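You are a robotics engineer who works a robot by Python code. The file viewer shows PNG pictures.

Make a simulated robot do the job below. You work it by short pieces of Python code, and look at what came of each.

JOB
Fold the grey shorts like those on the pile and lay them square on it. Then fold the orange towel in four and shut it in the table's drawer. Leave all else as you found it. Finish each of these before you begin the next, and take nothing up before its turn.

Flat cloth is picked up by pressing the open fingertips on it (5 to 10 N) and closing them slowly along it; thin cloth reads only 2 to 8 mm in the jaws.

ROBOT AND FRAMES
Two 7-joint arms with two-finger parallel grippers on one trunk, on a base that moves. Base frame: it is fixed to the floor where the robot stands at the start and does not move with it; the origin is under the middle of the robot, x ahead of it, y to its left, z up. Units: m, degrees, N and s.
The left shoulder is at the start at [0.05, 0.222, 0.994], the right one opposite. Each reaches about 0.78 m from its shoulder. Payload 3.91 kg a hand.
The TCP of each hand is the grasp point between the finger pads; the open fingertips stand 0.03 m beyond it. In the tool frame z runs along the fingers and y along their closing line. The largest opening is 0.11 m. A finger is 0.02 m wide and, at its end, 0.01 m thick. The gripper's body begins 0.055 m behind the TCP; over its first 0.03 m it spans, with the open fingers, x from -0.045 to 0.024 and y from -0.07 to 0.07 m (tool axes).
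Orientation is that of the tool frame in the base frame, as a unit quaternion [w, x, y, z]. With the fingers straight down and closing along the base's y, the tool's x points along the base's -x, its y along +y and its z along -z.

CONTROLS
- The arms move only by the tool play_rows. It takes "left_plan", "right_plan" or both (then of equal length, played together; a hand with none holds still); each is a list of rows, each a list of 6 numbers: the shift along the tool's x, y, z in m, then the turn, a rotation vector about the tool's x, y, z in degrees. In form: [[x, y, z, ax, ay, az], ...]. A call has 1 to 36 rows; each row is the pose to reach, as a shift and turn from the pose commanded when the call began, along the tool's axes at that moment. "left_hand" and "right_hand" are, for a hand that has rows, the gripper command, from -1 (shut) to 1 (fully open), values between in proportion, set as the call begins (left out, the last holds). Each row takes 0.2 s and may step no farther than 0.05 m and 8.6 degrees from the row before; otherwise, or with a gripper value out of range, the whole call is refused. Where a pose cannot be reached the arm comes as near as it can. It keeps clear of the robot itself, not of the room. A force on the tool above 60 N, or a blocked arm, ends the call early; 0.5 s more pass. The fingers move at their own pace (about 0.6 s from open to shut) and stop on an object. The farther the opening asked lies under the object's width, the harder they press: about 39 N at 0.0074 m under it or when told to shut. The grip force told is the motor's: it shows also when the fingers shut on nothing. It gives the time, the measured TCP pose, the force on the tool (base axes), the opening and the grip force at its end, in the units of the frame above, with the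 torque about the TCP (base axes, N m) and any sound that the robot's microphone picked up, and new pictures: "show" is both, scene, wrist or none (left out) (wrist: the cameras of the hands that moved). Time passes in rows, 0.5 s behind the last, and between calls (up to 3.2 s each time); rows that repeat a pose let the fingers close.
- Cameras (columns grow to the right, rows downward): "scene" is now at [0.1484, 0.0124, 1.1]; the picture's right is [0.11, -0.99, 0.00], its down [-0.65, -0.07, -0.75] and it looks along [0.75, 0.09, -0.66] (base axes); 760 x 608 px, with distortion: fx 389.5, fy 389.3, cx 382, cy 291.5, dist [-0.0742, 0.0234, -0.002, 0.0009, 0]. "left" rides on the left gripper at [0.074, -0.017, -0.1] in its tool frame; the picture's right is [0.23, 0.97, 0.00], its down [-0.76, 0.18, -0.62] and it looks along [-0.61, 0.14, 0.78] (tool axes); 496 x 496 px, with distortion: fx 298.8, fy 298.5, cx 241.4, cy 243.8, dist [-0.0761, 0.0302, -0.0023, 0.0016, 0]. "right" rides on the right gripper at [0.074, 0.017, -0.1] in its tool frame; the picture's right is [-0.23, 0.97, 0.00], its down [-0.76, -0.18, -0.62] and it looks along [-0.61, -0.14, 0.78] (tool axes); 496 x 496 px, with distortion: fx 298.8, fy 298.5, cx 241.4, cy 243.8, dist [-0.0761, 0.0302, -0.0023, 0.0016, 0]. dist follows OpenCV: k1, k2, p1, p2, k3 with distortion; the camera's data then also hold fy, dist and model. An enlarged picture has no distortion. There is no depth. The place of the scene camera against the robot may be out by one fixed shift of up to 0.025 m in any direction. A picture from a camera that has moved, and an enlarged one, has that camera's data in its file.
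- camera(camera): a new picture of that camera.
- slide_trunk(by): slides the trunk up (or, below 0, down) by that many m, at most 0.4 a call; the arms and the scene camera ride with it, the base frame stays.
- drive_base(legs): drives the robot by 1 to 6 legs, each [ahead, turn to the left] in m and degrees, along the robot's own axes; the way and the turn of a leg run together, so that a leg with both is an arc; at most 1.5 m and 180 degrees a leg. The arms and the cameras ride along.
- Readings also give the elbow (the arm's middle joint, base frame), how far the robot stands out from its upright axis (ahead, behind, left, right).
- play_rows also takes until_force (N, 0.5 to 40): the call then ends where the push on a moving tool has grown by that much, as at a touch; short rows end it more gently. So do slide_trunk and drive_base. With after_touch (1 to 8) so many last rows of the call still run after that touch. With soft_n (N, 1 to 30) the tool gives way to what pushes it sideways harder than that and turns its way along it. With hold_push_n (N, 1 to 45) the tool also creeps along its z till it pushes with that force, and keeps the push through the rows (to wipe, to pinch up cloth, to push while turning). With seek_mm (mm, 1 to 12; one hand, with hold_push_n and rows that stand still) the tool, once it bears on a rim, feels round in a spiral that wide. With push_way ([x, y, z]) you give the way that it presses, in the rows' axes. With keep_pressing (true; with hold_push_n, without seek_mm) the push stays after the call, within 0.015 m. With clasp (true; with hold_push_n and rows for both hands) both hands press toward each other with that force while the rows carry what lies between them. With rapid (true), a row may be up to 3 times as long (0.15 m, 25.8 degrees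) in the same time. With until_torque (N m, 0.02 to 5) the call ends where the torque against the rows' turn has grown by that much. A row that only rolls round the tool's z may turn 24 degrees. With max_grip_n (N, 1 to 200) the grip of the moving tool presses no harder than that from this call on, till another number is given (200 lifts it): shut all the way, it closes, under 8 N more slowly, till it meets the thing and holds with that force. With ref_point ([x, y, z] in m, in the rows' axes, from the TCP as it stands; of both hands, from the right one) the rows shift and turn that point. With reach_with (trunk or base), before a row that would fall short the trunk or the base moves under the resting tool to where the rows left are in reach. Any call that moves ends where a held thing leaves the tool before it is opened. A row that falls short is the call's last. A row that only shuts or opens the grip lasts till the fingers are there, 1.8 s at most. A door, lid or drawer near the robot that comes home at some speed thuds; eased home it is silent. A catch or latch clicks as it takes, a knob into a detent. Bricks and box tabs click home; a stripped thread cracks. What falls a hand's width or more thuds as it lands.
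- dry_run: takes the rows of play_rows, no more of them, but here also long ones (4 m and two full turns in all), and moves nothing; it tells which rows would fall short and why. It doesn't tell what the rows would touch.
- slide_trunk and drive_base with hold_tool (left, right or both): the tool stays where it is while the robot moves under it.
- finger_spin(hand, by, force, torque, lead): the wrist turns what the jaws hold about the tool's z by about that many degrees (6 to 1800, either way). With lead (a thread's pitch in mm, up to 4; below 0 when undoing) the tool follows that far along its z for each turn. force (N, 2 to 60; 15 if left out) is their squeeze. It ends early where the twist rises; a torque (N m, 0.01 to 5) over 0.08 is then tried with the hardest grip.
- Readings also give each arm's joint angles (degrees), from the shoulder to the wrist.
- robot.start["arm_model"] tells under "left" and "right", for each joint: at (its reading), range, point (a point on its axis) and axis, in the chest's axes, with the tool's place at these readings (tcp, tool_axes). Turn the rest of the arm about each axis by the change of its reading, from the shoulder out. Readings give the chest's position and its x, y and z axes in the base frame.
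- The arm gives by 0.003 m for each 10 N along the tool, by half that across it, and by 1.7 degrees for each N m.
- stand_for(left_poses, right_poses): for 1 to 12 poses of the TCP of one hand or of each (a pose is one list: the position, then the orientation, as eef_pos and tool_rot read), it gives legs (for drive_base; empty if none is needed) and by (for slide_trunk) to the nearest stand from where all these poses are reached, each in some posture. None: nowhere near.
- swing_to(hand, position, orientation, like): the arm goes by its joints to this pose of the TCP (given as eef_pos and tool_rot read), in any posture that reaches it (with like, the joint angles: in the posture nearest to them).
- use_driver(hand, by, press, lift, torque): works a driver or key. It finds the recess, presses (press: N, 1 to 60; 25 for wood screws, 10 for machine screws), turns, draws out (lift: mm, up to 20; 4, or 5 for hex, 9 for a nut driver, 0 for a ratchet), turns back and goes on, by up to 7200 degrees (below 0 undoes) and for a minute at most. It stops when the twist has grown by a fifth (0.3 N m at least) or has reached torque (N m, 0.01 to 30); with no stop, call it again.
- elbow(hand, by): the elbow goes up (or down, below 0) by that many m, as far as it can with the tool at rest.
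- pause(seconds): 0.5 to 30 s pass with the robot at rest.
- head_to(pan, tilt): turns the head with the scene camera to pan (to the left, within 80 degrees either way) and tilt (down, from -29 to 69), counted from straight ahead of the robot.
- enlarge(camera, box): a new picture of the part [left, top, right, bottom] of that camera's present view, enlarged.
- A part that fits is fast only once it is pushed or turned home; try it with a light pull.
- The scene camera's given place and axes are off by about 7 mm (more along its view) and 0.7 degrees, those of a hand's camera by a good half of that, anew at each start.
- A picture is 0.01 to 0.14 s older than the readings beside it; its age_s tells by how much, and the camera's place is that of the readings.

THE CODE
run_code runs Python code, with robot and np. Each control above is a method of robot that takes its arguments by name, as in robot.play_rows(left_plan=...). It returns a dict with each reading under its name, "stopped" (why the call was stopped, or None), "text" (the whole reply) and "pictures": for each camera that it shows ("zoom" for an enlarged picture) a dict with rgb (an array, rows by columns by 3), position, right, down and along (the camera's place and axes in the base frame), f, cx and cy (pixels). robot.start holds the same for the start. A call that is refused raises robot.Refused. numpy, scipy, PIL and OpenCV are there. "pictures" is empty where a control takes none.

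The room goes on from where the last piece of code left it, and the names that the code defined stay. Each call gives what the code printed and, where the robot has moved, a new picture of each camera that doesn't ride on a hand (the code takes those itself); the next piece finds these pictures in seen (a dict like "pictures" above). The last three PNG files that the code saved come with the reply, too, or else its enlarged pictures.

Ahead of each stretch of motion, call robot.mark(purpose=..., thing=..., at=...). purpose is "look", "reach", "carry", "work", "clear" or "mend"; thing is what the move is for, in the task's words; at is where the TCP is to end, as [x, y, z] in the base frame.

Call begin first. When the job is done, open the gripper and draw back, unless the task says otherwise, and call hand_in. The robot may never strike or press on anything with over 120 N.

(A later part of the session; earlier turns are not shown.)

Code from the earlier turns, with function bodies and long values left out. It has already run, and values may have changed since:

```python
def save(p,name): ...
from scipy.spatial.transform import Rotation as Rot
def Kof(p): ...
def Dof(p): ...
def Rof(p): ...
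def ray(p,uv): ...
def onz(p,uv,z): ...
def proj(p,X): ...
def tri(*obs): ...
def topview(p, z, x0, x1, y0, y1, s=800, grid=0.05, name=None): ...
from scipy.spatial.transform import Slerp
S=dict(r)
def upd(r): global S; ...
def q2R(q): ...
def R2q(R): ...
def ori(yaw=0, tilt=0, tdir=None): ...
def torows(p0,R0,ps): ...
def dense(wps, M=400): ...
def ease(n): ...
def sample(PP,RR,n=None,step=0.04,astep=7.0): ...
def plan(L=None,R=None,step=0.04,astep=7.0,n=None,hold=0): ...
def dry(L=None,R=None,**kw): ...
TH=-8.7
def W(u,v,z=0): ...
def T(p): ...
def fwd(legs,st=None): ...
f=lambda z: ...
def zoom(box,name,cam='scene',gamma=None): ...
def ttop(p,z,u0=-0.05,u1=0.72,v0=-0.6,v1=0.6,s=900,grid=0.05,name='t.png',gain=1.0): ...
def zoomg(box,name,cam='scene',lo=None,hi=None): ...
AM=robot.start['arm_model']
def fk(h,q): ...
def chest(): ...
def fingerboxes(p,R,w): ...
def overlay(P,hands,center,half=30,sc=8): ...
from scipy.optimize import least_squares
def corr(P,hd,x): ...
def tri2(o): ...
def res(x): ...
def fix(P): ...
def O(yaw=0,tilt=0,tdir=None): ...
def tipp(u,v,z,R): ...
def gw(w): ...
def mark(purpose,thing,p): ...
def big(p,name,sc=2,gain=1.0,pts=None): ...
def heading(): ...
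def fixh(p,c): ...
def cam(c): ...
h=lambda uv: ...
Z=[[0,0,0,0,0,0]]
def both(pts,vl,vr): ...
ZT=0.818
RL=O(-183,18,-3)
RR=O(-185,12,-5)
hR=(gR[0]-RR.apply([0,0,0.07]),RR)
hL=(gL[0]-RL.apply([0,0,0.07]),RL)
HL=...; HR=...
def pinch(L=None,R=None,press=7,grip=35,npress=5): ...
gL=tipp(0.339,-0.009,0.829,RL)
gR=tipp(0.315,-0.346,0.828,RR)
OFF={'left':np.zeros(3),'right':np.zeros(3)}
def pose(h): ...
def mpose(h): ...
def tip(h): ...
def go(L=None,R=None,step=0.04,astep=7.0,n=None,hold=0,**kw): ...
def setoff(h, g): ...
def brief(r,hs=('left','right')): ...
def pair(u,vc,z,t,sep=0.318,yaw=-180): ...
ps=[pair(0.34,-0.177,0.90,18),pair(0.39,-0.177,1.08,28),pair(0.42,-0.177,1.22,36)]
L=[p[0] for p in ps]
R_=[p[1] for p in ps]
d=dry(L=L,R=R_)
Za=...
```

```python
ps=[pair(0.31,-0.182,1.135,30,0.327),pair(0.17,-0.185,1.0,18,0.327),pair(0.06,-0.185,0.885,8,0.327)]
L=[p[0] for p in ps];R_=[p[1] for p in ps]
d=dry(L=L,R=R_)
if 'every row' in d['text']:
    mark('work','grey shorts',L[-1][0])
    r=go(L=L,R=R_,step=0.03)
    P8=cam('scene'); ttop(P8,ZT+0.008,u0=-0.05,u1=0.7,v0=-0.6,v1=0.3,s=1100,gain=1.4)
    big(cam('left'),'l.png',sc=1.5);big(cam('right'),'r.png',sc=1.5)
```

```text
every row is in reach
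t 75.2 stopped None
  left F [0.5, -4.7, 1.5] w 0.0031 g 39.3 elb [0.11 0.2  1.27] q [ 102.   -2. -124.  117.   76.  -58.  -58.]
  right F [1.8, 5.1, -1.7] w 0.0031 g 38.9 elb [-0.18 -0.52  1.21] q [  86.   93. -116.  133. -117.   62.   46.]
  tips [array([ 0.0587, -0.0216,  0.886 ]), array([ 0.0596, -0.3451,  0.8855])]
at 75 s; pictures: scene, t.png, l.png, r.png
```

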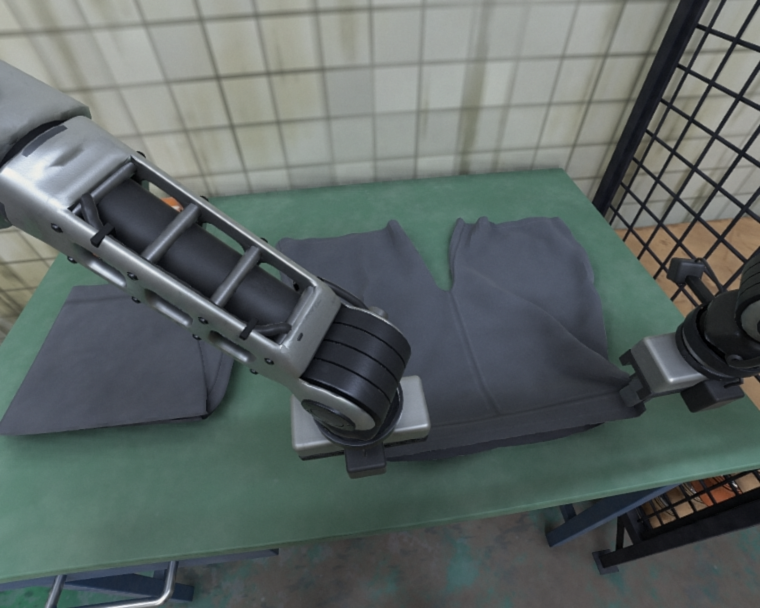

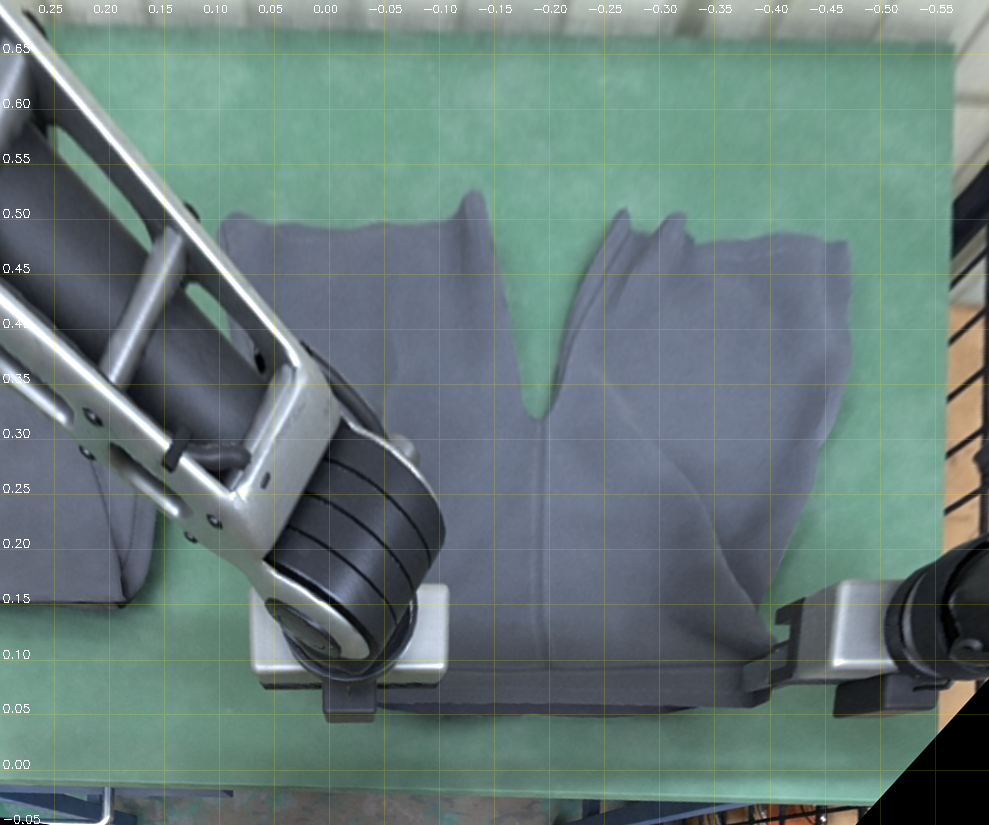

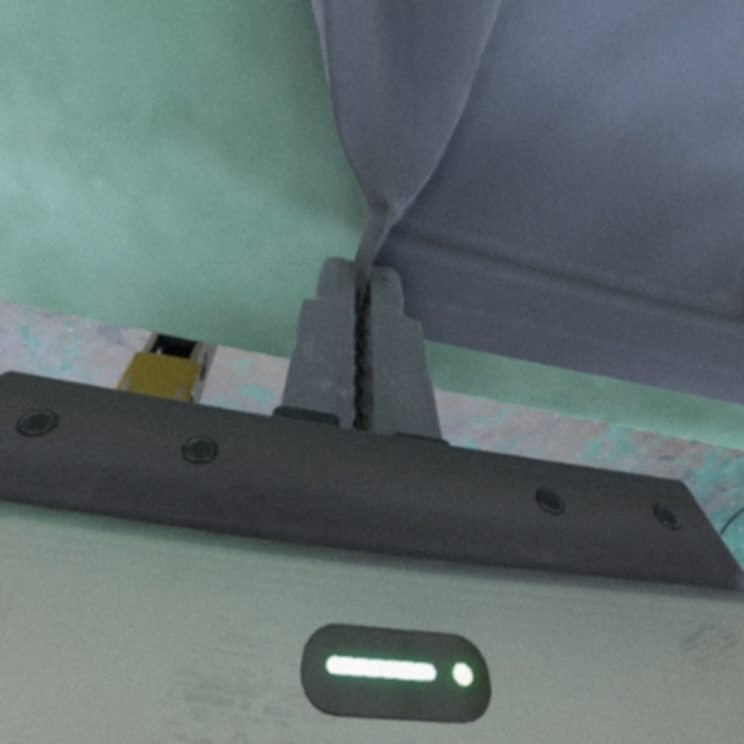

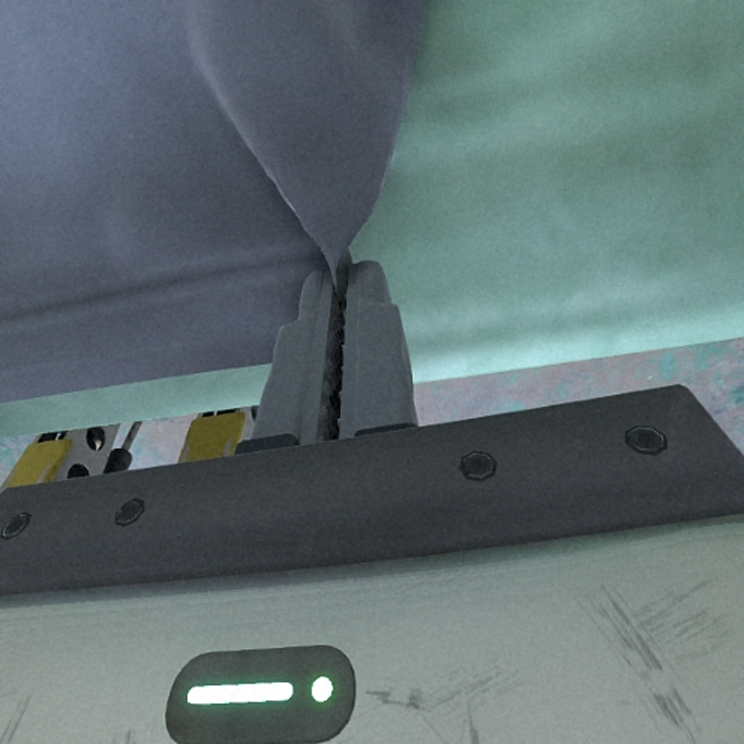

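```python
l,r_=pair(0.052,-0.185,0.833,5,0.327)
mark('work','grey shorts',l[0])
r=go(L=[l],R=[r_],step=0.02)
mark('clear','grey shorts',W(0.07,-0.35,0.95))
r=upd(robot.play_rows(right_plan=Z*2,right_hand=gw(0.06))); 
r=go(R=[tipp(0.08,-0.345,0.93,O(-175,10,0))]); OFF['left']*=0
big(cam('right'),'r.png',sc=1.5)
P8=cam('scene'); ttop(P8,ZT+0.006,u0=-0.05,u1=0.7,v0=-0.6,v1=0.3,s=1100,gain=1.4)
Za=fix(zoomg([370,200,650,460],'z1.png')); print(tip('left'))
```

```text
t 76.7 stopped None
  left F [-0.6, -3.6, 1.5] w 0.0031 g 38.7 elb [0.12 0.19 1.23] q [  94.   -5. -129.  110.   74.  -55.  -59.]
  right F [0.1, 4.7, 1.5] w 0.0031 g 39.0 elb [-0.14 -0.51  1.21] q [  80.   86. -120.  127. -122.   56.   51.]
  tips [array([ 0.0508, -0.0218,  0.8335]), array([ 0.0508, -0.3454,  0.8336])]
t 79.7 stopped None
  right F [-1.1, 1.0, -0.9] w 0.0597 g 0.1 elb [-0.17 -0.52  1.22] q [  89.   92. -107.  134. -110.   70.   39.]
  tips [array([ 0.0821, -0.3448,  0.9288])]
[ 0.0515 -0.02    0.833 ]
at 80 s; pictures: scene, r.png, t.png, z1.png
```

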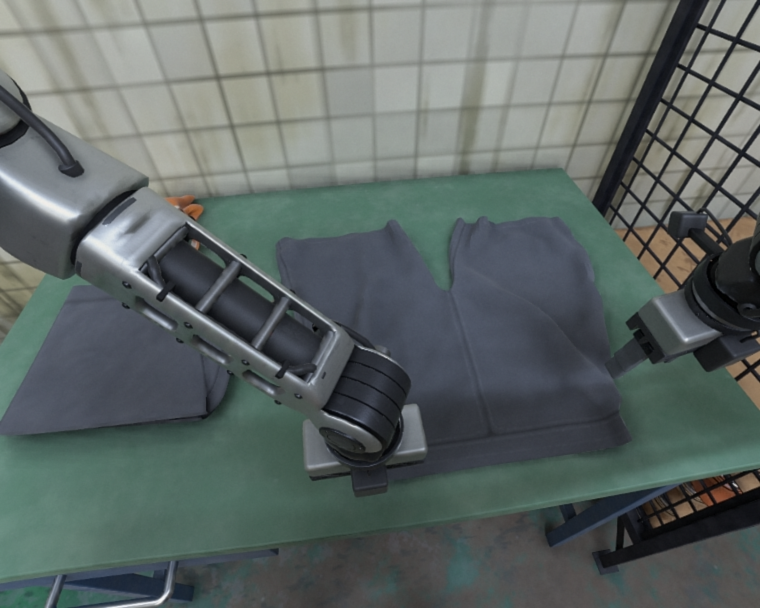

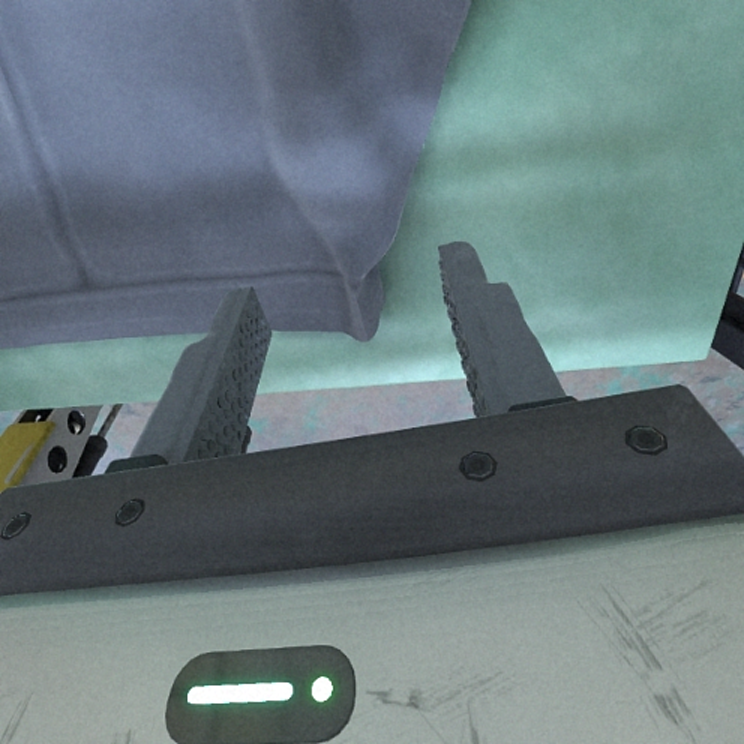

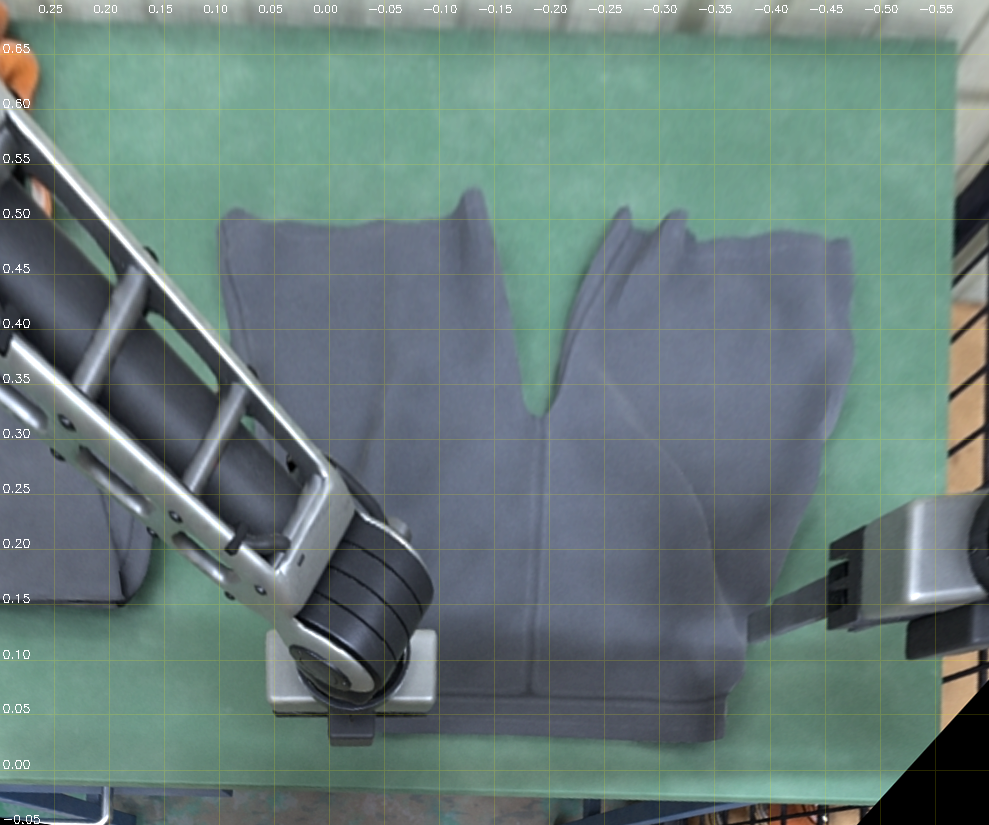

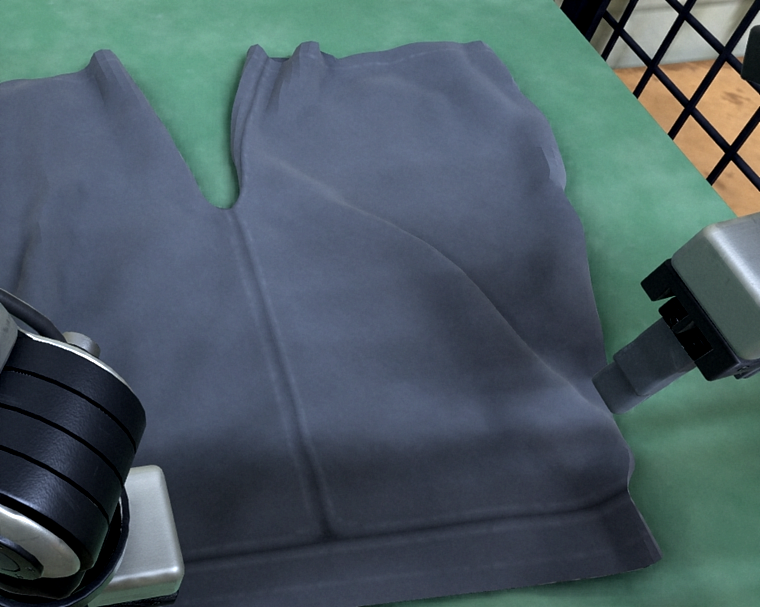

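```python
def chestT():
    c,A=chest(); return T(c),heading()-TH
def ik(h,tp,cu,cv,cz,hd,q0=None,tries=4):
    # tp: (p,R) world; chest at table (cu,cv,cz), heading hd against the table
    A=Rot.from_euler('z',hd+TH,degrees=True); c=W(cu,cv,cz)
    p=A.inv().apply(tp[0]-c); R=(A.inv()*tp[1]).as_matrix()
    lim=np.array(AM[h]['range']); q0=np.array(S[h+'_joint angles'] if q0 is None else q0,float)
    def f(q):
        a,B,_=fk(h,q); return np.r_[(a-p)*1000,Rot.from_matrix(B@R.T).as_rotvec()*200,(q-q0)*0.002]
    s=least_squares(f,np.clip(q0,lim[:,0]+2.1,lim[:,1]-2.1),bounds=(lim[:,0]+2,lim[:,1]-2),max_nfev=80)
    pts=np.array([T(c+A.apply(x)) for x in fk(h,s.x)[2]])
    return np.linalg.norm(s.fun[:6]),s.x,pts
print(chestT())
c0,_=chestT()
for hd in(0,6,10):
  for cz in(1.2235,1.15):
    e,q,pts=ik('right',tipp(0.47,0.085,0.83,O(-160,50,20)),c0[0],c0[1],cz,hd,q0=[80,10,-110,50,-90,30,30]); print('Rstart',hd,cz,round(e,1),np.round(q),pts[3])
for hd in(0,-5,-10,-15):
  for cz in(1.2235,1.15):
    e,q,pts=ik('right',tipp(0.465,-0.455,0.85,O(-198,55,-18)),c0[0],c0[1],cz,hd,q0=[80,30,-110,50,-90,30,30]); print('Rend',hd,cz,round(e,1),np.round(q),pts[3])
    e,q,pts=ik('left',tipp(0.05,-0.35,0.85,O(-180,45,-75)),c0[0],c0[1],cz,hd); print('  Lend',hd,cz,round(e,1),np.round(q),pts[3],pts[5])
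```

```text
(array([-0.2287,  0.0035,  1.2226]), np.float64(-0.11803677720340211))
Rstart 0 1.2235 16.2 [  62.  -20.  -90.    8. -132.   17.   34.] [ 0.0633 -0.098   1.0975]
Rstart 0 1.15 0.0 [  77.  -13. -117.   29. -116.   25.   53.] [ 0.0988 -0.1363  1.0776]
Rstart 6 1.2235 0.0 [  69.  -10. -121.   22. -124.   19.   62.] [ 0.1025 -0.1175  1.1079]
Rstart 6 1.15 0.0 [  78.    1. -111.   46. -134.   32.   67.] [ 0.1317 -0.1691  1.0828]
Rstart 10 1.2235 0.0 [  69.    2. -109.   37. -144.   26.   72.] [ 0.1282 -0.1486  1.1084]
Rstart 10 1.15 0.0 [  81.    8. -115.   54. -138.   33.   77.] [ 0.1512 -0.1775  1.0965]
Rend 0 1.2235 0.0 [  64.   39.  -95.   41. -153.   18.   77.] [ 0.041  -0.3894  1.1157]
  Lend 0 1.2235 10.1 [ 40. -21. -90.  69.  26. -45. -84.] [-0.0029  0.1004  1.0177] [ 0.0101 -0.1876  1.0025]
Rend 0 1.15 0.0 [  79.   46. -110.   57. -145.   25.   78.] [ 0.0352 -0.4214  1.103 ]
  Lend 0 1.15 10.7 [ 52. -21. -90.  79.  33. -53. -77.] [0.0346 0.1004 0.9834] [ 0.012  -0.1868  1.0012]
Rend -5 1.2235 0.0 [  66.   27.  -98.   28. -138.   14.   62.] [ 0.0401 -0.3602  1.1087]
  Lend -5 1.2235 0.0 [ 51. -20. -98.  70.  29. -44. -69.] [0.0407 0.0838 1.0497] [ 0.0098 -0.1997  1.0056]
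Rend -5 1.15 0.0 [  75.   37. -100.   48. -139.   25.   65.] [ 0.0256 -0.4079  1.0833]
  Lend -5 1.15 0.0 [ 65. -20. -98.  80.  37. -50. -62.] [0.0753 0.0802 1.031 ] [ 0.0098 -0.1997  1.0056]
Rend -10 1.2235 7.5 [  67.   11. -118.    8.  -77.    8.   18.] [ 0.0385 -0.3119  1.0989]
  Lend -10 1.2235 0.0 [  68.  -19. -114.   74.   31.  -38.  -43.] [0.0872 0.0573 1.1117] [ 0.0098 -0.1997  1.0056]
Rend -10 1.15 0.0 [  78.   26. -108.   37. -127.   20.   58.] [ 0.0265 -0.3819  1.0844]
  Lend -10 1.15 0.0 [  81.  -19. -111.   84.   41.  -42.  -40.] [0.1068 0.0549 1.1009] [ 0.0098 -0.1997  1.0056]
Rend -15 1.2235 24.4 [  68.    6. -122.    8.  -80.    8.   23.] [ 0.0206 -0.3093  1.1013]
  Lend -15 1.2235 0.0 [  70.  -15. -115.   79.   28.  -40.  -36.] [0.1074 0.0471 1.1189] [ 0.0098 -0.1997  1.0056]
Rend -15 1.15 0.0 [  75.   10. -110.   15.  -92.   16.   25.] [ 0.0289 -0.3295  1.0678]
  Lend -15 1.15 0.0 [  81.  -14. -111.   88.   38.  -45.  -36.] [0.1252 0.0473 1.1002] [ 0.0098 -0.1997  1.0056]
at 80 s; pictures: none, as the robot has not moved
```

```python
c0,_=chestT()
for t,td in((50,-75),(55,-75),(55,-65)):
    e,q,pts=ik('left',tipp(0.05,-0.34,0.855,O(-180,t,td)),c0[0],c0[1],1.15,0); print('  Lend',t,td,round(e,1),np.round(q),pts[3],pts[5])
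mark('reach','grey shorts',W(0.455,0.085,0.85))
r=upd(robot.slide_trunk(by=-0.075,hold_tool='both')); brief(r); print(tip('left'),tip('right'),chestT())
RR=O(-166,48,14); gR=tipp(0.46,0.083,0.833,RR); hR=(gR[0]-RR.apply([0,0,0.05])+[0,0,0.03],RR)
Lw=[tipp(0.051,-0.021,0.845,O(-180,30,-80))]
Rw=[tipp(0.27,-0.22,0.96,O(-172,28,8)),hR]
d=dry(L=Lw,R=Rw+[gR])
```

```text
Lend 50 -75 0.0 [ 60. -20. -98.  82.  32. -47. -64.] [0.0568 0.1067 1.0109] [ 0.0065 -0.1772  0.9964]
  Lend 55 -75 0.0 [  70.  -20. -108.   83.   24.  -38.  -43.] [0.075  0.1052 1.0496] [ 0.0034 -0.1659  0.9812]
  Lend 55 -65 0.0 [  58.  -21. -102.   84.   15.  -52.  -53.] [0.0499 0.1008 1.0047] [-0.0261 -0.1767  0.9812]
t 81.4 stopped None
  left F [1.0, -0.5, -0.2] w 0.0031 g 39.7 elb [0.11 0.2  1.21] q [ 104.   -0. -120.  117.   85.  -60.  -64.]
  right F [1.0, -0.2, -2.4] w 0.0597 g 0.0 elb [-0.18 -0.52  1.14] q [ 102.   95. -102.  136.  -98.   84.   36.]
[ 0.0515 -0.0202  0.8336] [ 0.0816 -0.3446  0.9289] (array([-0.2288,  0.0034,  1.15  ]), np.float64(-0.11803677720340211))
every row is in reach
at 81 s; pictures: scene
```

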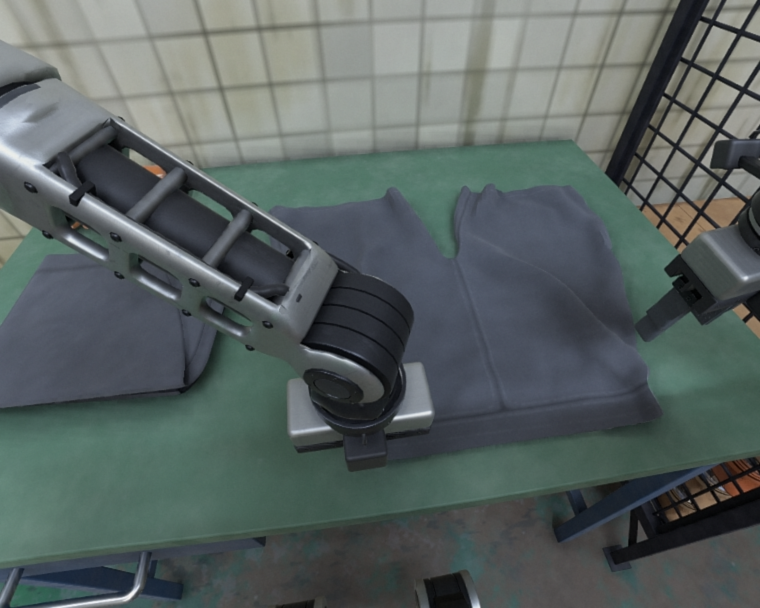

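```python
mark('reach','grey shorts',hR[0])
r=go(L=Lw,R=Rw,step=0.045)
HR=cam('right'); big(HR,'r.png',pts=fingerboxes(*gR,0.06))
```

```text
t 84.7 stopped None
  left F [0.4, -0.4, -2.4] w 0.0031 g 39.1 elb [0.1  0.34 1.16] q [  96.   25. -123.  132.   50.  -39.  -56.]
  right F [-0.4, 0.8, -0.5] w 0.0597 g 0.2 elb [ 0.12 -0.2   1.1 ] q [  82.    1.  -99.   62. -138.   52.   68.]
  tips [array([ 0.0511, -0.0205,  0.8439]), array([0.4252, 0.0728, 0.8963])]
at 85 s; pictures: scene, r.png
```

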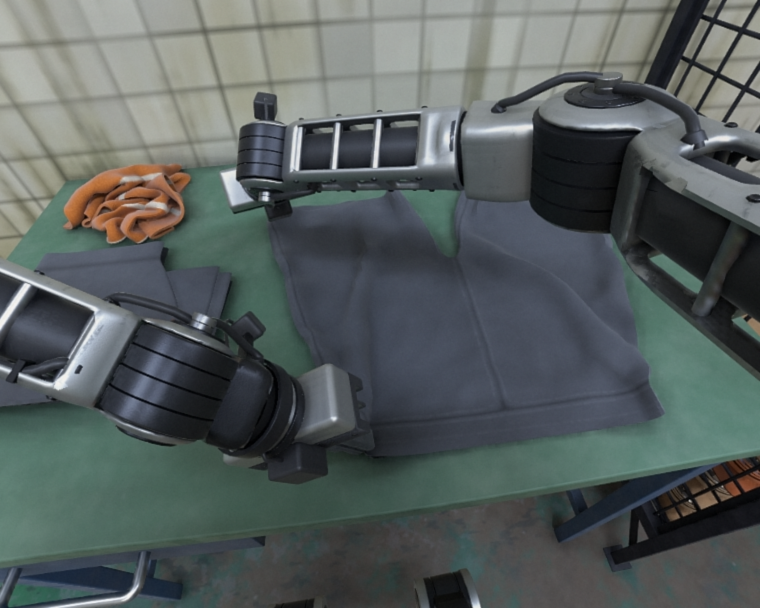

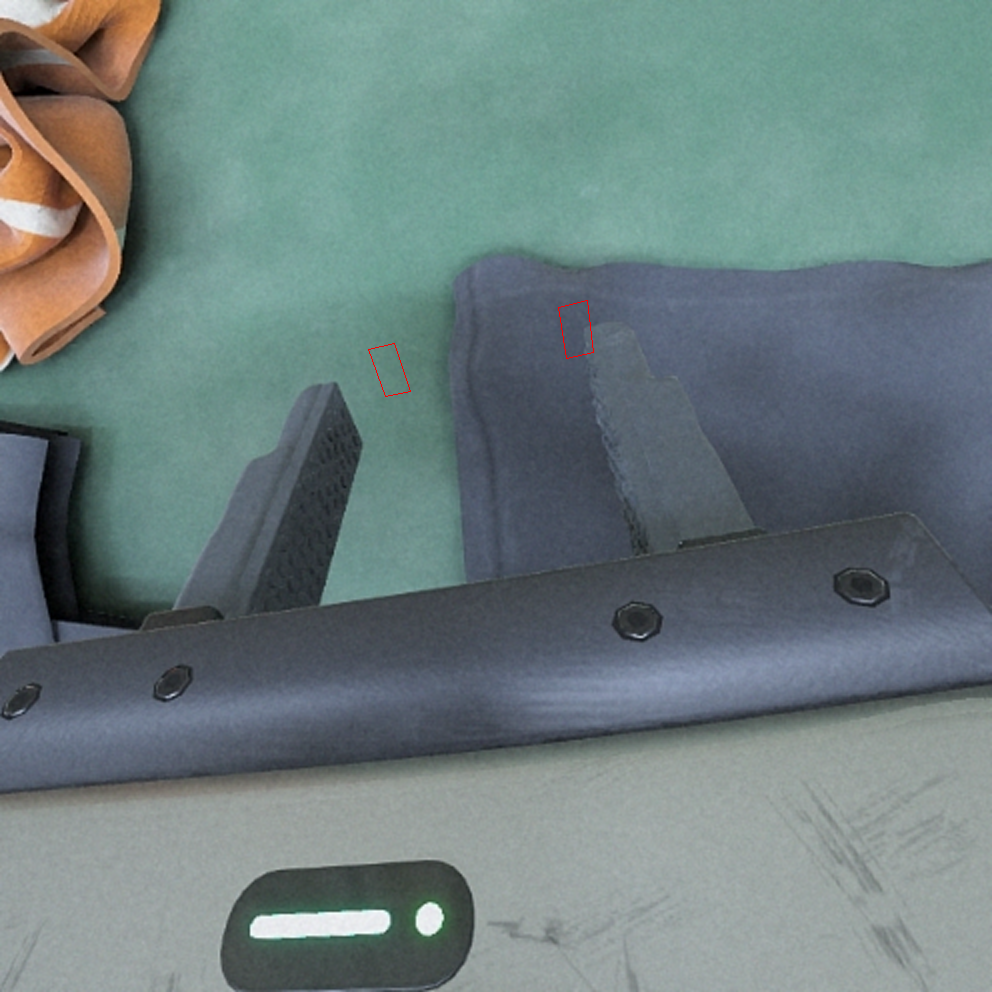

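```python
def pinch(L=None,R=None,press=7,grip=35,npress=5,down=False,step=0.025):
    hs=[h for h,w in(('left',L),('right',R)) if w is not None]
    r=go(L=L,R=R,step=step)
    ex={}
    if down: ex['push_way']=[float(x) for x in mpose(hs[-1])[1].inv().apply([0,0,-1])]
    kw={h+'_plan':Z*npress for h in hs}
    r=upd(robot.play_rows(**kw,hold_push_n=press,**ex)); brief(r,hs); print([tip(h) for h in hs])
    kw={h+'_plan':Z*6 for h in hs}; kw.update({h+'_hand':-1 for h in hs})
    r=upd(robot.play_rows(**kw,hold_push_n=press,max_grip_n=grip,**ex)); brief(r,hs); print([tip(h) for h in hs])
    for h,w in(('left',L),('right',R)):
        if w is not None:
            if down: d=np.array(w[-1][0])-mpose(h)[0]; d[2]=-0.003; OFF[h]=d
            else: setoff(h,w[-1])
gR=tipp(0.463,0.086,0.835,RR)
mark('reach','grey shorts',gR[0])
pinch(R=[gR],down=True)
big(cam('right'),'r.png',sc=1.5)
```

```text
t 85.9 stopped None
  right F [-0.9, -0.2, -0.4] w 0.0597 g 0.1 elb [ 0.1  -0.14  1.06] q [  74.  -12.  -99.   31. -133.   37.   56.]
  tips [array([0.4627, 0.0859, 0.8358])]
t 87.0 stopped None
  right F [-2.5, 0.2, 8.1] w 0.0597 g 0.0 elb [ 0.09 -0.13  1.06] q [  73.  -14.  -99.   27. -133.   35.   54.]
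[array([0.4639, 0.0861, 0.8285])]
t 90.0 stopped None
  right F [-0.9, 1.5, 7.2] w 0.0031 g 36.6 elb [ 0.09 -0.13  1.06] q [  73.  -14. -100.   28. -134.   35.   55.]
[array([0.4641, 0.0866, 0.8288])]
at 90 s; pictures: scene, r.png
```

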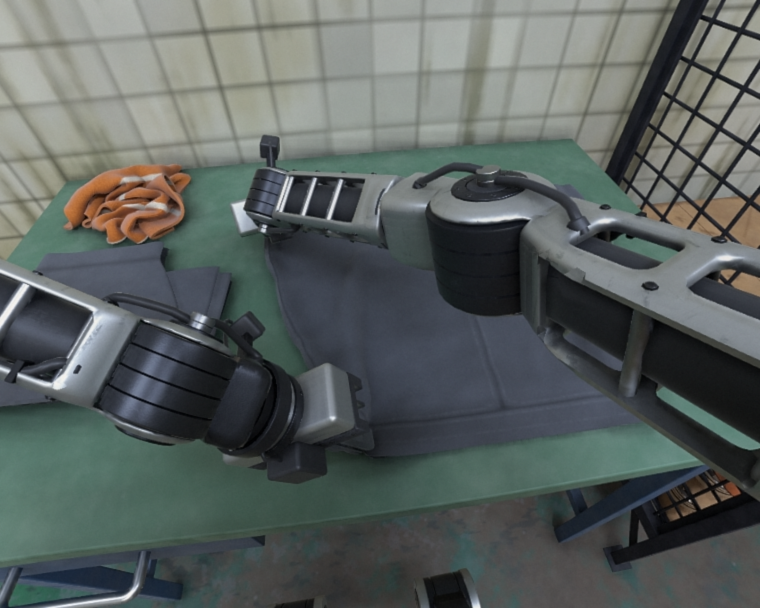

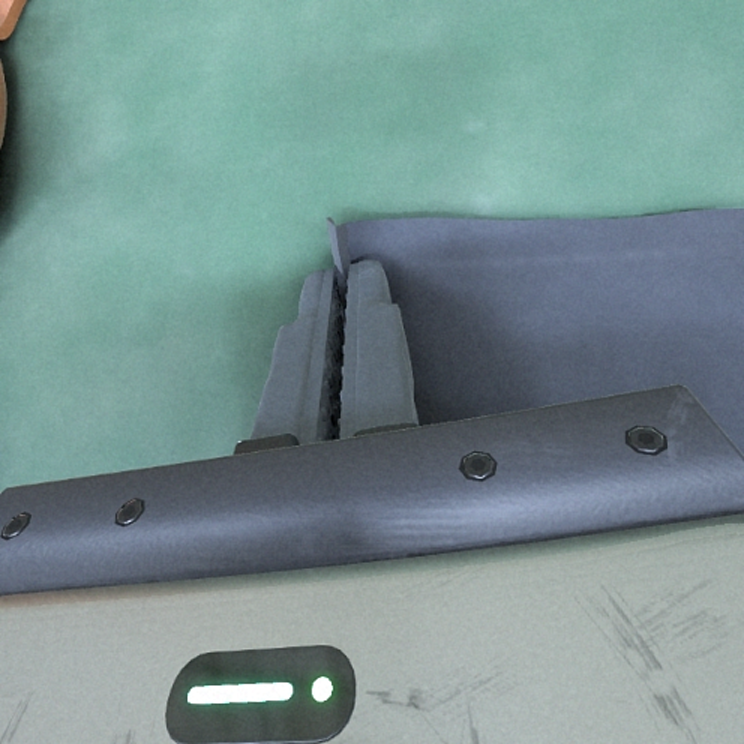

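```python
def arcplan(ends,n):
    # ends: hand -> (start tip, end tip, height, end orientation)
    out={}; ss=ease(n)
    for h,(a,b,H,R1) in ends.items():
        p0,R0=pose(h); sl=Slerp([0,1],Rot.concatenate([R0,R1])); ps=[]
        for s in ss:
            f=0.75*(1-np.cos(np.pi*s))/2+0.25*s
            q=np.array(a)+(np.array(b)-np.array(a))*f; q[2]+=H*np.sin(np.pi*s)
            ps.append(tipp(*q,sl([min(f,1)])[0]))
        out[h+'_plan']=torows(p0,R0,ps)
    return out
pl=arcplan({'left':(tip('left'),(0.047,-0.335,0.862),0.115,O(-180,50,-77)),'right':(tip('right'),(0.453,-0.452,0.862),0.205,O(-192,50,-12))},26)
d=robot.dry_run(**pl); print(d['text'])
if 'every row' in d['text']:
    mark('work','grey shorts',W(0.43,-0.45,0.88))
    r=upd(robot.play_rows(**pl)); brief(r); OFF['left']*=0;OFF['right']*=0; print(tip('left'),tip('right'))
    big(cam('left'),'l.png',sc=1.5);big(cam('right'),'r.png',sc=1.5)
```

```text
every row is in reach
t 95.7 stopped None
  left F [0.1, 0.7, -1.8] w 0.0031 g 39.3 elb [0.08 0.1  1.08] q [  77.  -22. -109.   84.   38.  -38.  -47.]
  right F [-0.5, 0.9, 0.7] w 0.0031 g 35.8 elb [ 0.02 -0.44  1.1 ] q [  76.   51.  -97.   59. -123.   28.   45.]
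[ 0.0465 -0.3354  0.8617] [ 0.4537 -0.4522  0.8608]
at 96 s; pictures: scene, l.png, r.png
```

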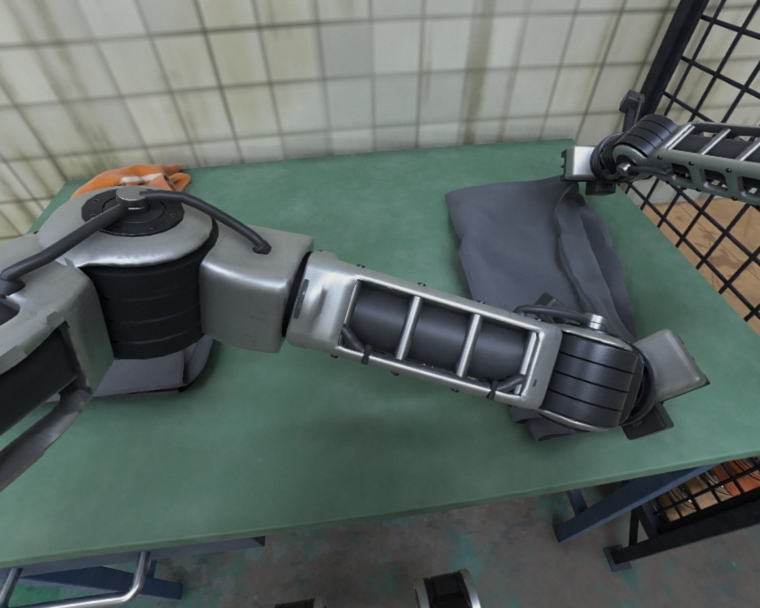

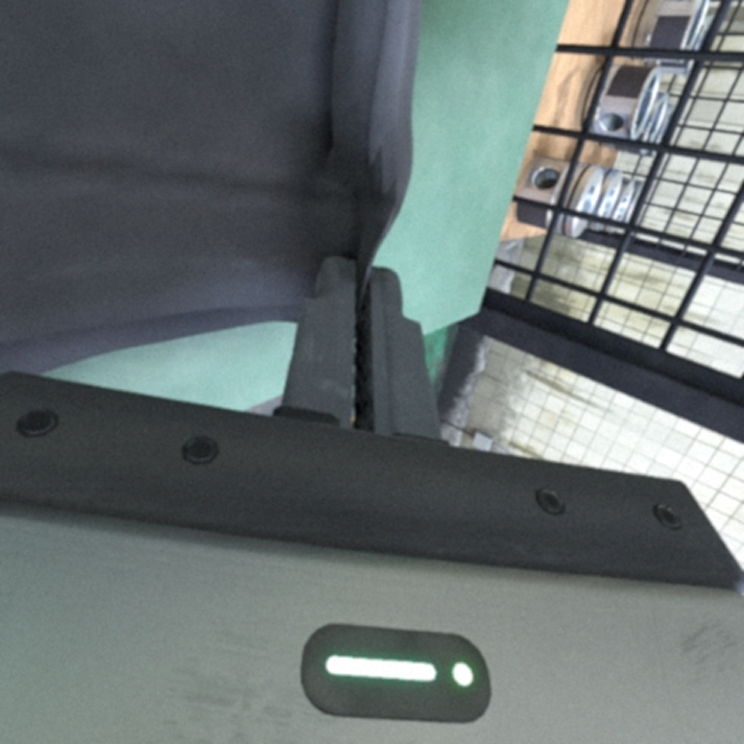

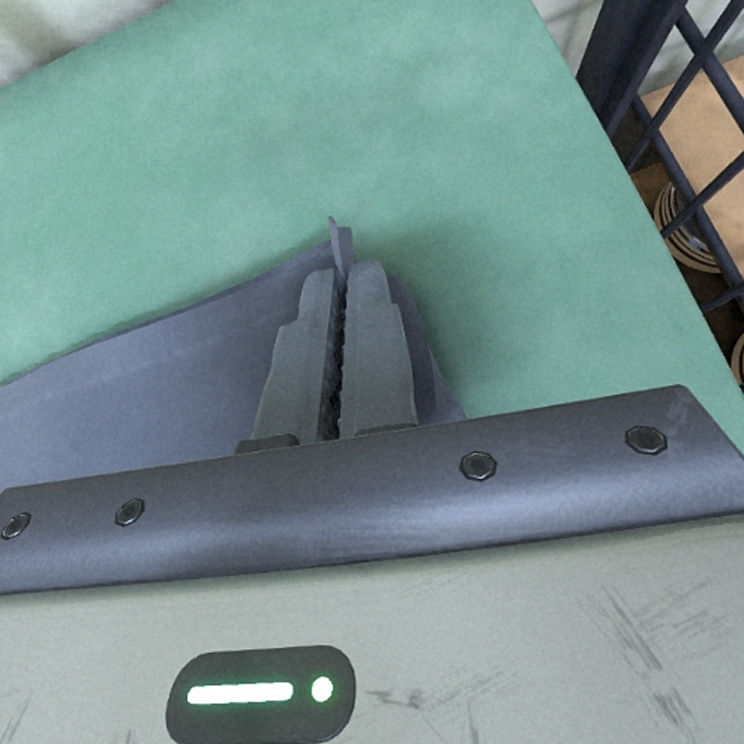

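```python
P9=cam('scene'); ttop(P9,ZT+0.012,u0=-0.05,u1=0.6,v0=-0.6,v1=-0.05,s=1300,gain=1.4)
Za=fix(zoomg([435,160,655,345],'z1.png'));Zb=fix(zoomg([490,340,680,460],'z2.png'))
```

```text
at 96 s; pictures: t.png, z1.png, z2.png
```

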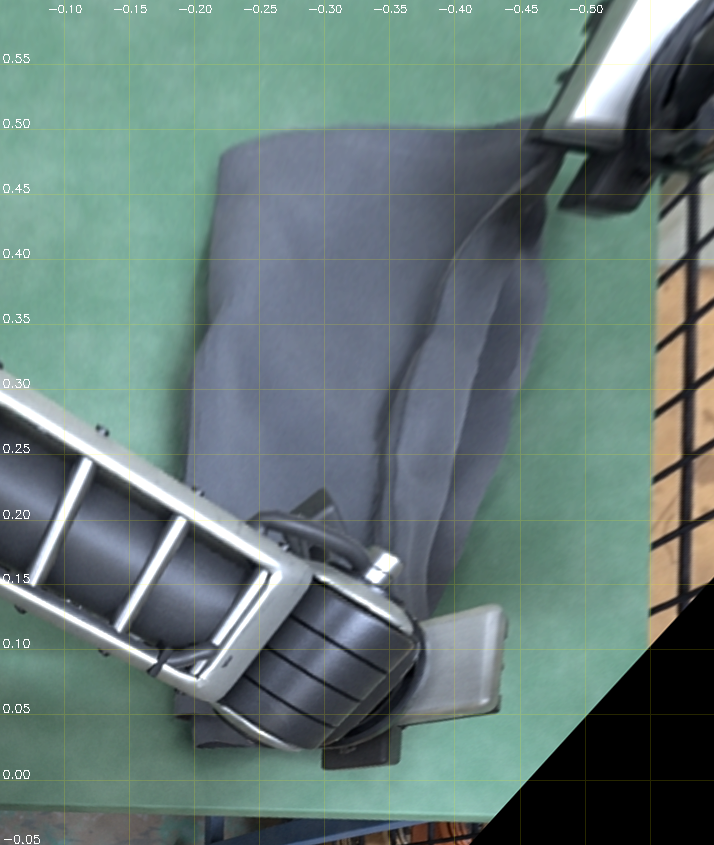

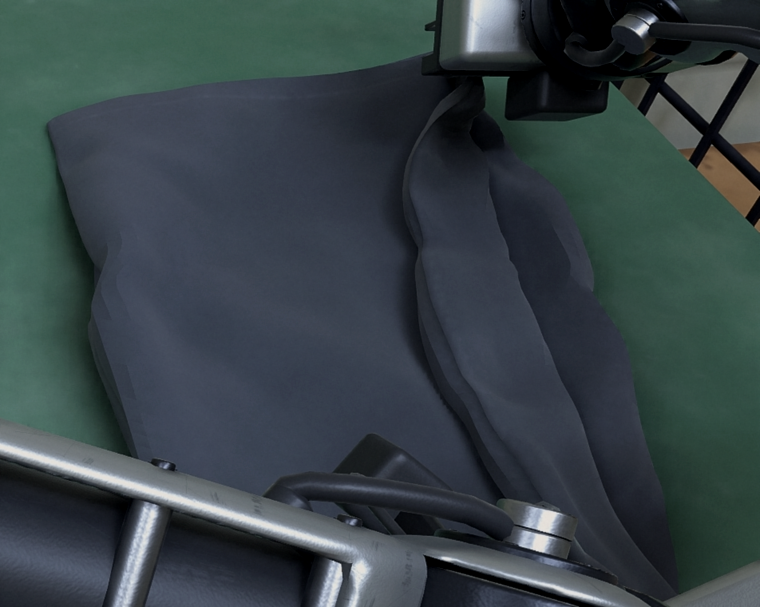

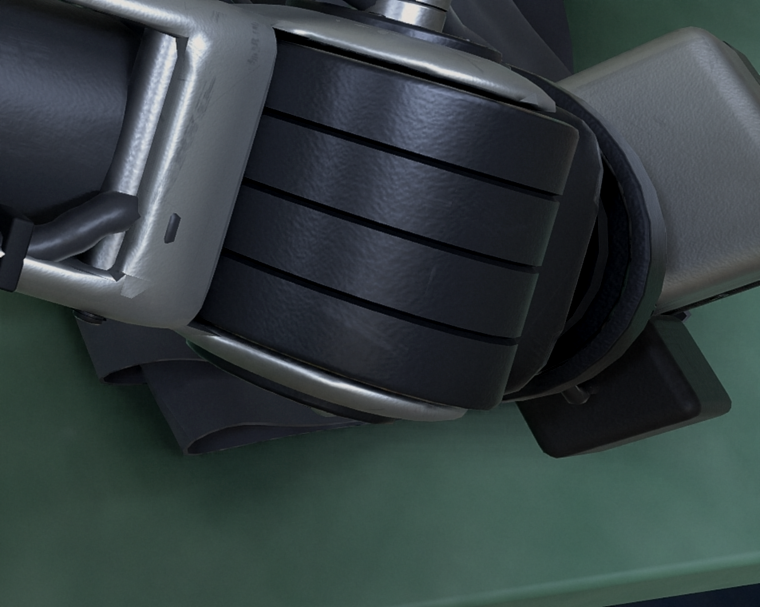

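```python
mark('clear','grey shorts',W(0.42,-0.45,0.95))
r=go(L=[tipp(0.047,-0.338,0.866,O(-180,50,-77))],R=[tipp(0.453,-0.455,0.858,O(-192,50,-12))],n=2,left_hand=gw(0.055),right_hand=gw(0.06))
L=[tipp(0.047,-0.335,0.92,O(-180,50,-77)),tipp(0.06,-0.20,0.99,O(-160,30,-77))]
R_=[tipp(0.45,-0.458,0.92,O(-192,50,-12)),tipp(0.36,-0.45,0.99,O(-185,35,-12))]
d=dry(L=L,R=R_)
if 'every row' in d['text']:
    r=go(L=L,R=R_)
    big(cam('left'),'l.png',sc=1.5);big(cam('right'),'r.png',sc=1.5)
```

```text
t 96.8 stopped None
  left F [0.0, 0.8, -2.1] w 0.0546 g 0.1 elb [0.08 0.1  1.07] q [  76.  -22. -107.   84.   37.  -39.  -48.]
  right F [-0.5, 1.4, -0.6] w 0.0601 g 0.1 elb [ 0.02 -0.44  1.1 ] q [  76.   51.  -96.   59. -125.   27.   46.]
  tips [array([ 0.0471, -0.3375,  0.866 ]), array([ 0.4535, -0.4543,  0.8581])]
every row is in reach
t 99.0 stopped None
  left F [0.5, 0.0, -1.5] w 0.0546 g 0.0 elb [0.12 0.18 1.17] q [ 95.  -4. -87. 106.  78. -67. -46.]
  right F [0.1, -0.6, -1.9] w 0.0601 g 0.1 elb [-0.05 -0.48  1.16] q [  96.   67.  -94.   83. -106.   62.   26.]
  tips [array([ 0.0598, -0.2004,  0.9906]), array([ 0.3594, -0.4508,  0.99  ])]
at 99 s; pictures: scene, l.png, r.png
```

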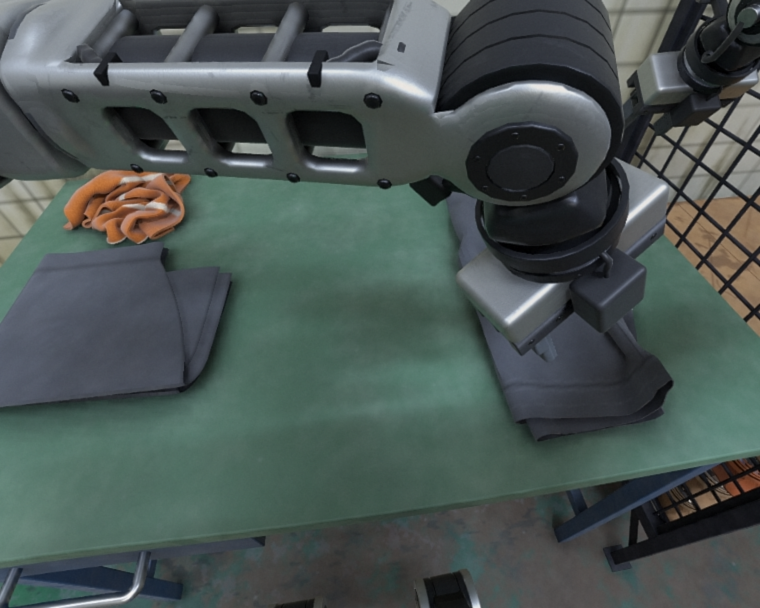

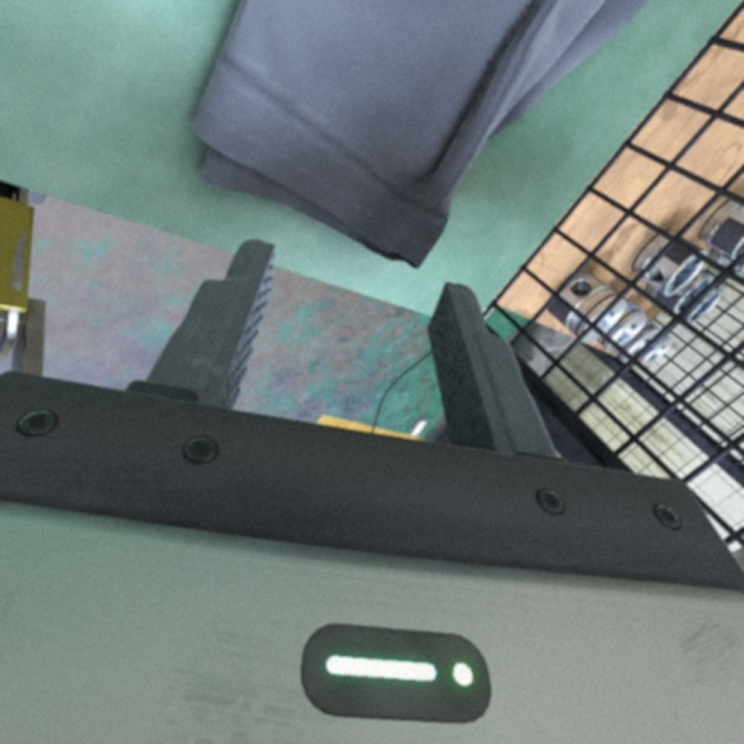

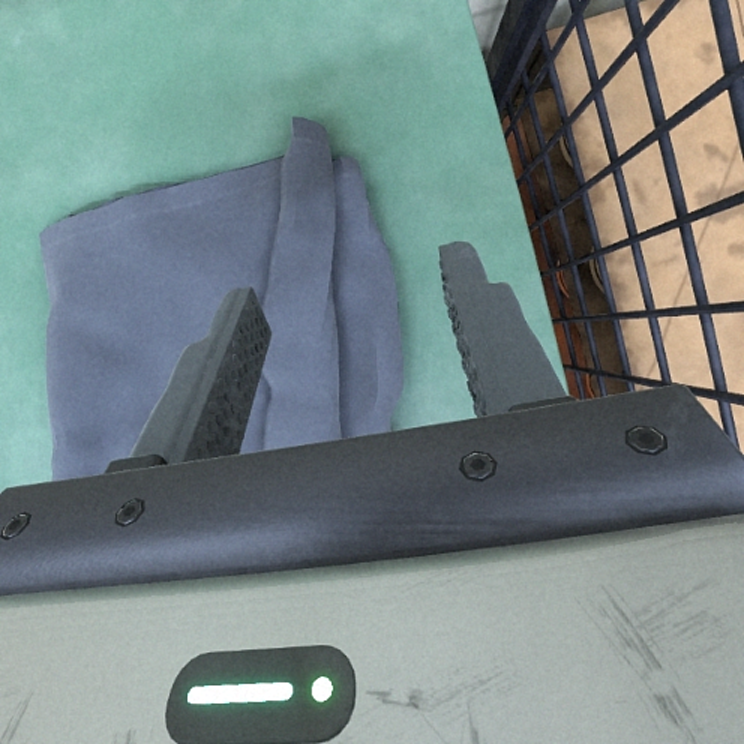

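```python
Za=fix(zoomg([490,320,690,460],'z1.png')); Zl=fixh(zoomg([110,30,330,200],'z2.png','left'),'left')
Zb=fix(zoomg([600,345,690,435],'z3.png'))
```

```text
at 99 s; pictures: z1.png, z2.png, z3.png
```

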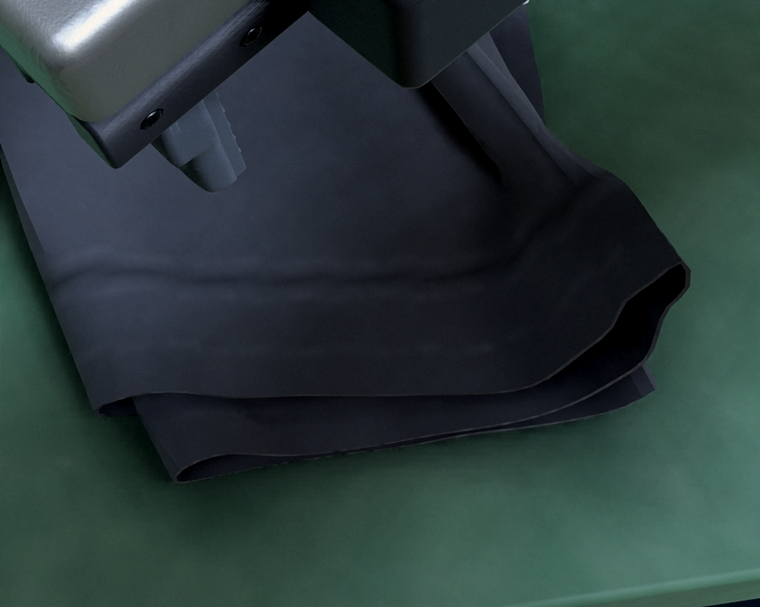

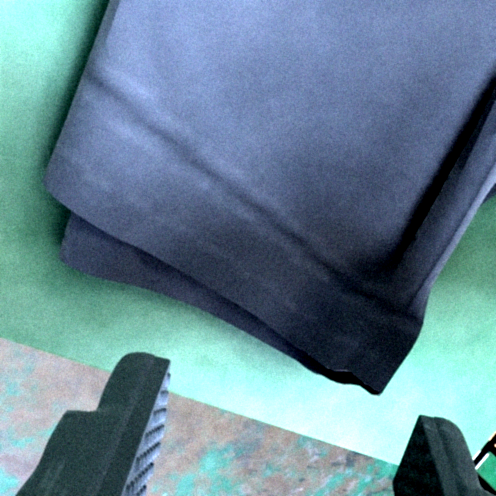

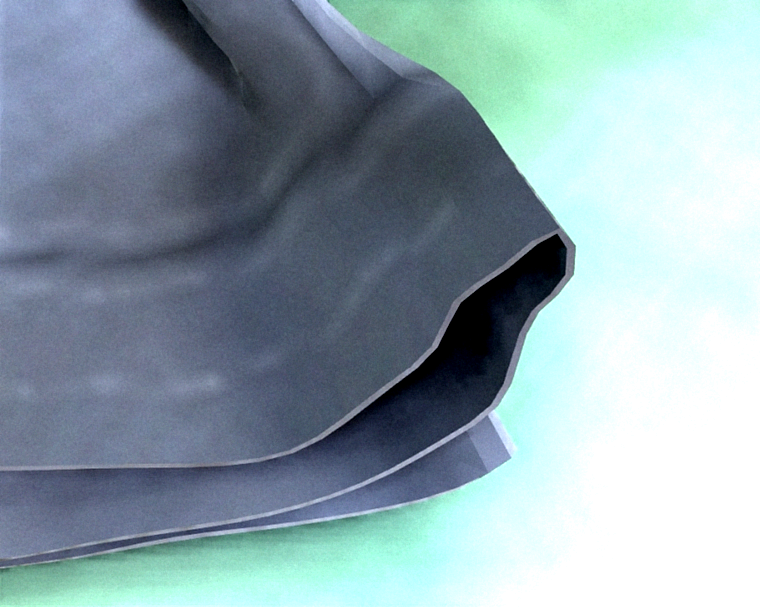

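```python
Zz=lambda uv,z:T(onz(Za,uv,z))
print('inner loop',Zz((178,478),0.824),'outer loop',Zz((100,410),0.824),'low corner',Zz((655,388),0.828),'top edge',Zz((250,397),0.83),Zz((510,392),0.832),'inner edge',Zz((300,455),0.824),Zz((560,420),0.826))
print(T(tri2([(Za,(690,275)),(Zl,(379,393))])[0]),T(tri2([(Za,(176,474)),(Zl,(60,260))])[0]),T(tri2([(Za,(96,407)),(Zl,(44,186))])[0]))
RL=O(-90,25.5,-69); RR=O(-90,20,63)
gL=tipp(0.048,-0.224,0.832,RL); gR=tipp(0.042,-0.336,0.831,RR)
hL=(gL[0]-RL.apply([0,0,0.075]),RL); hR=(gR[0]-RR.apply([0,0,0.075]),RR)
d=dry(L=[hL,gL],R=[hR,gR])
if 'every row' in d['text']:
    mark('reach','grey shorts',hL[0])
    r=go(L=[hL],R=[tipp(0.17,-0.42,0.95,O(-130,15,20)),hR],left_hand=gw(0.07),right_hand=gw(0.062),astep=8)
    HL=cam('left');HR=cam('right')
    big(HL,'l.png',pts=fingerboxes(*gL,0.07),gain=1.2); big(HR,'r.png',pts=fingerboxes(*gR,0.062),gain=1.2)
```

```text
inner loop [ 0.0269 -0.2037  0.824 ] outer loop [ 0.0504 -0.1889  0.824 ] low corner [ 0.0286 -0.3571  0.828 ] top edge [ 0.0449 -0.233   0.83  ] [ 0.0331 -0.31    0.832 ] inner edge [ 0.0277 -0.2426  0.824 ] [ 0.0246 -0.3241  0.826 ]
[ 0.0406 -0.3453  0.8809] [ 0.0269 -0.2019  0.8281] [ 0.0501 -0.187   0.8277]
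every row is in reach
t 102.2 stopped None
  left F [-0.2, 0.0, 0.0] w 0.0698 g 0.1 elb [0.11 0.16 1.09] q [ 80.  -8. -93. 107.  61. -74.  28.]
  right F [0.2, 0.1, -1.6] w 0.0628 g 0.1 elb [-0.28 -0.5   1.14] q [  94.  114. -102.  132.  -82.   70.  -75.]
  tips [array([ 0.0365, -0.1942,  0.8993]), array([ 0.031 , -0.3575,  0.9009])]
at 102 s; pictures: scene, l.png, r.png
```

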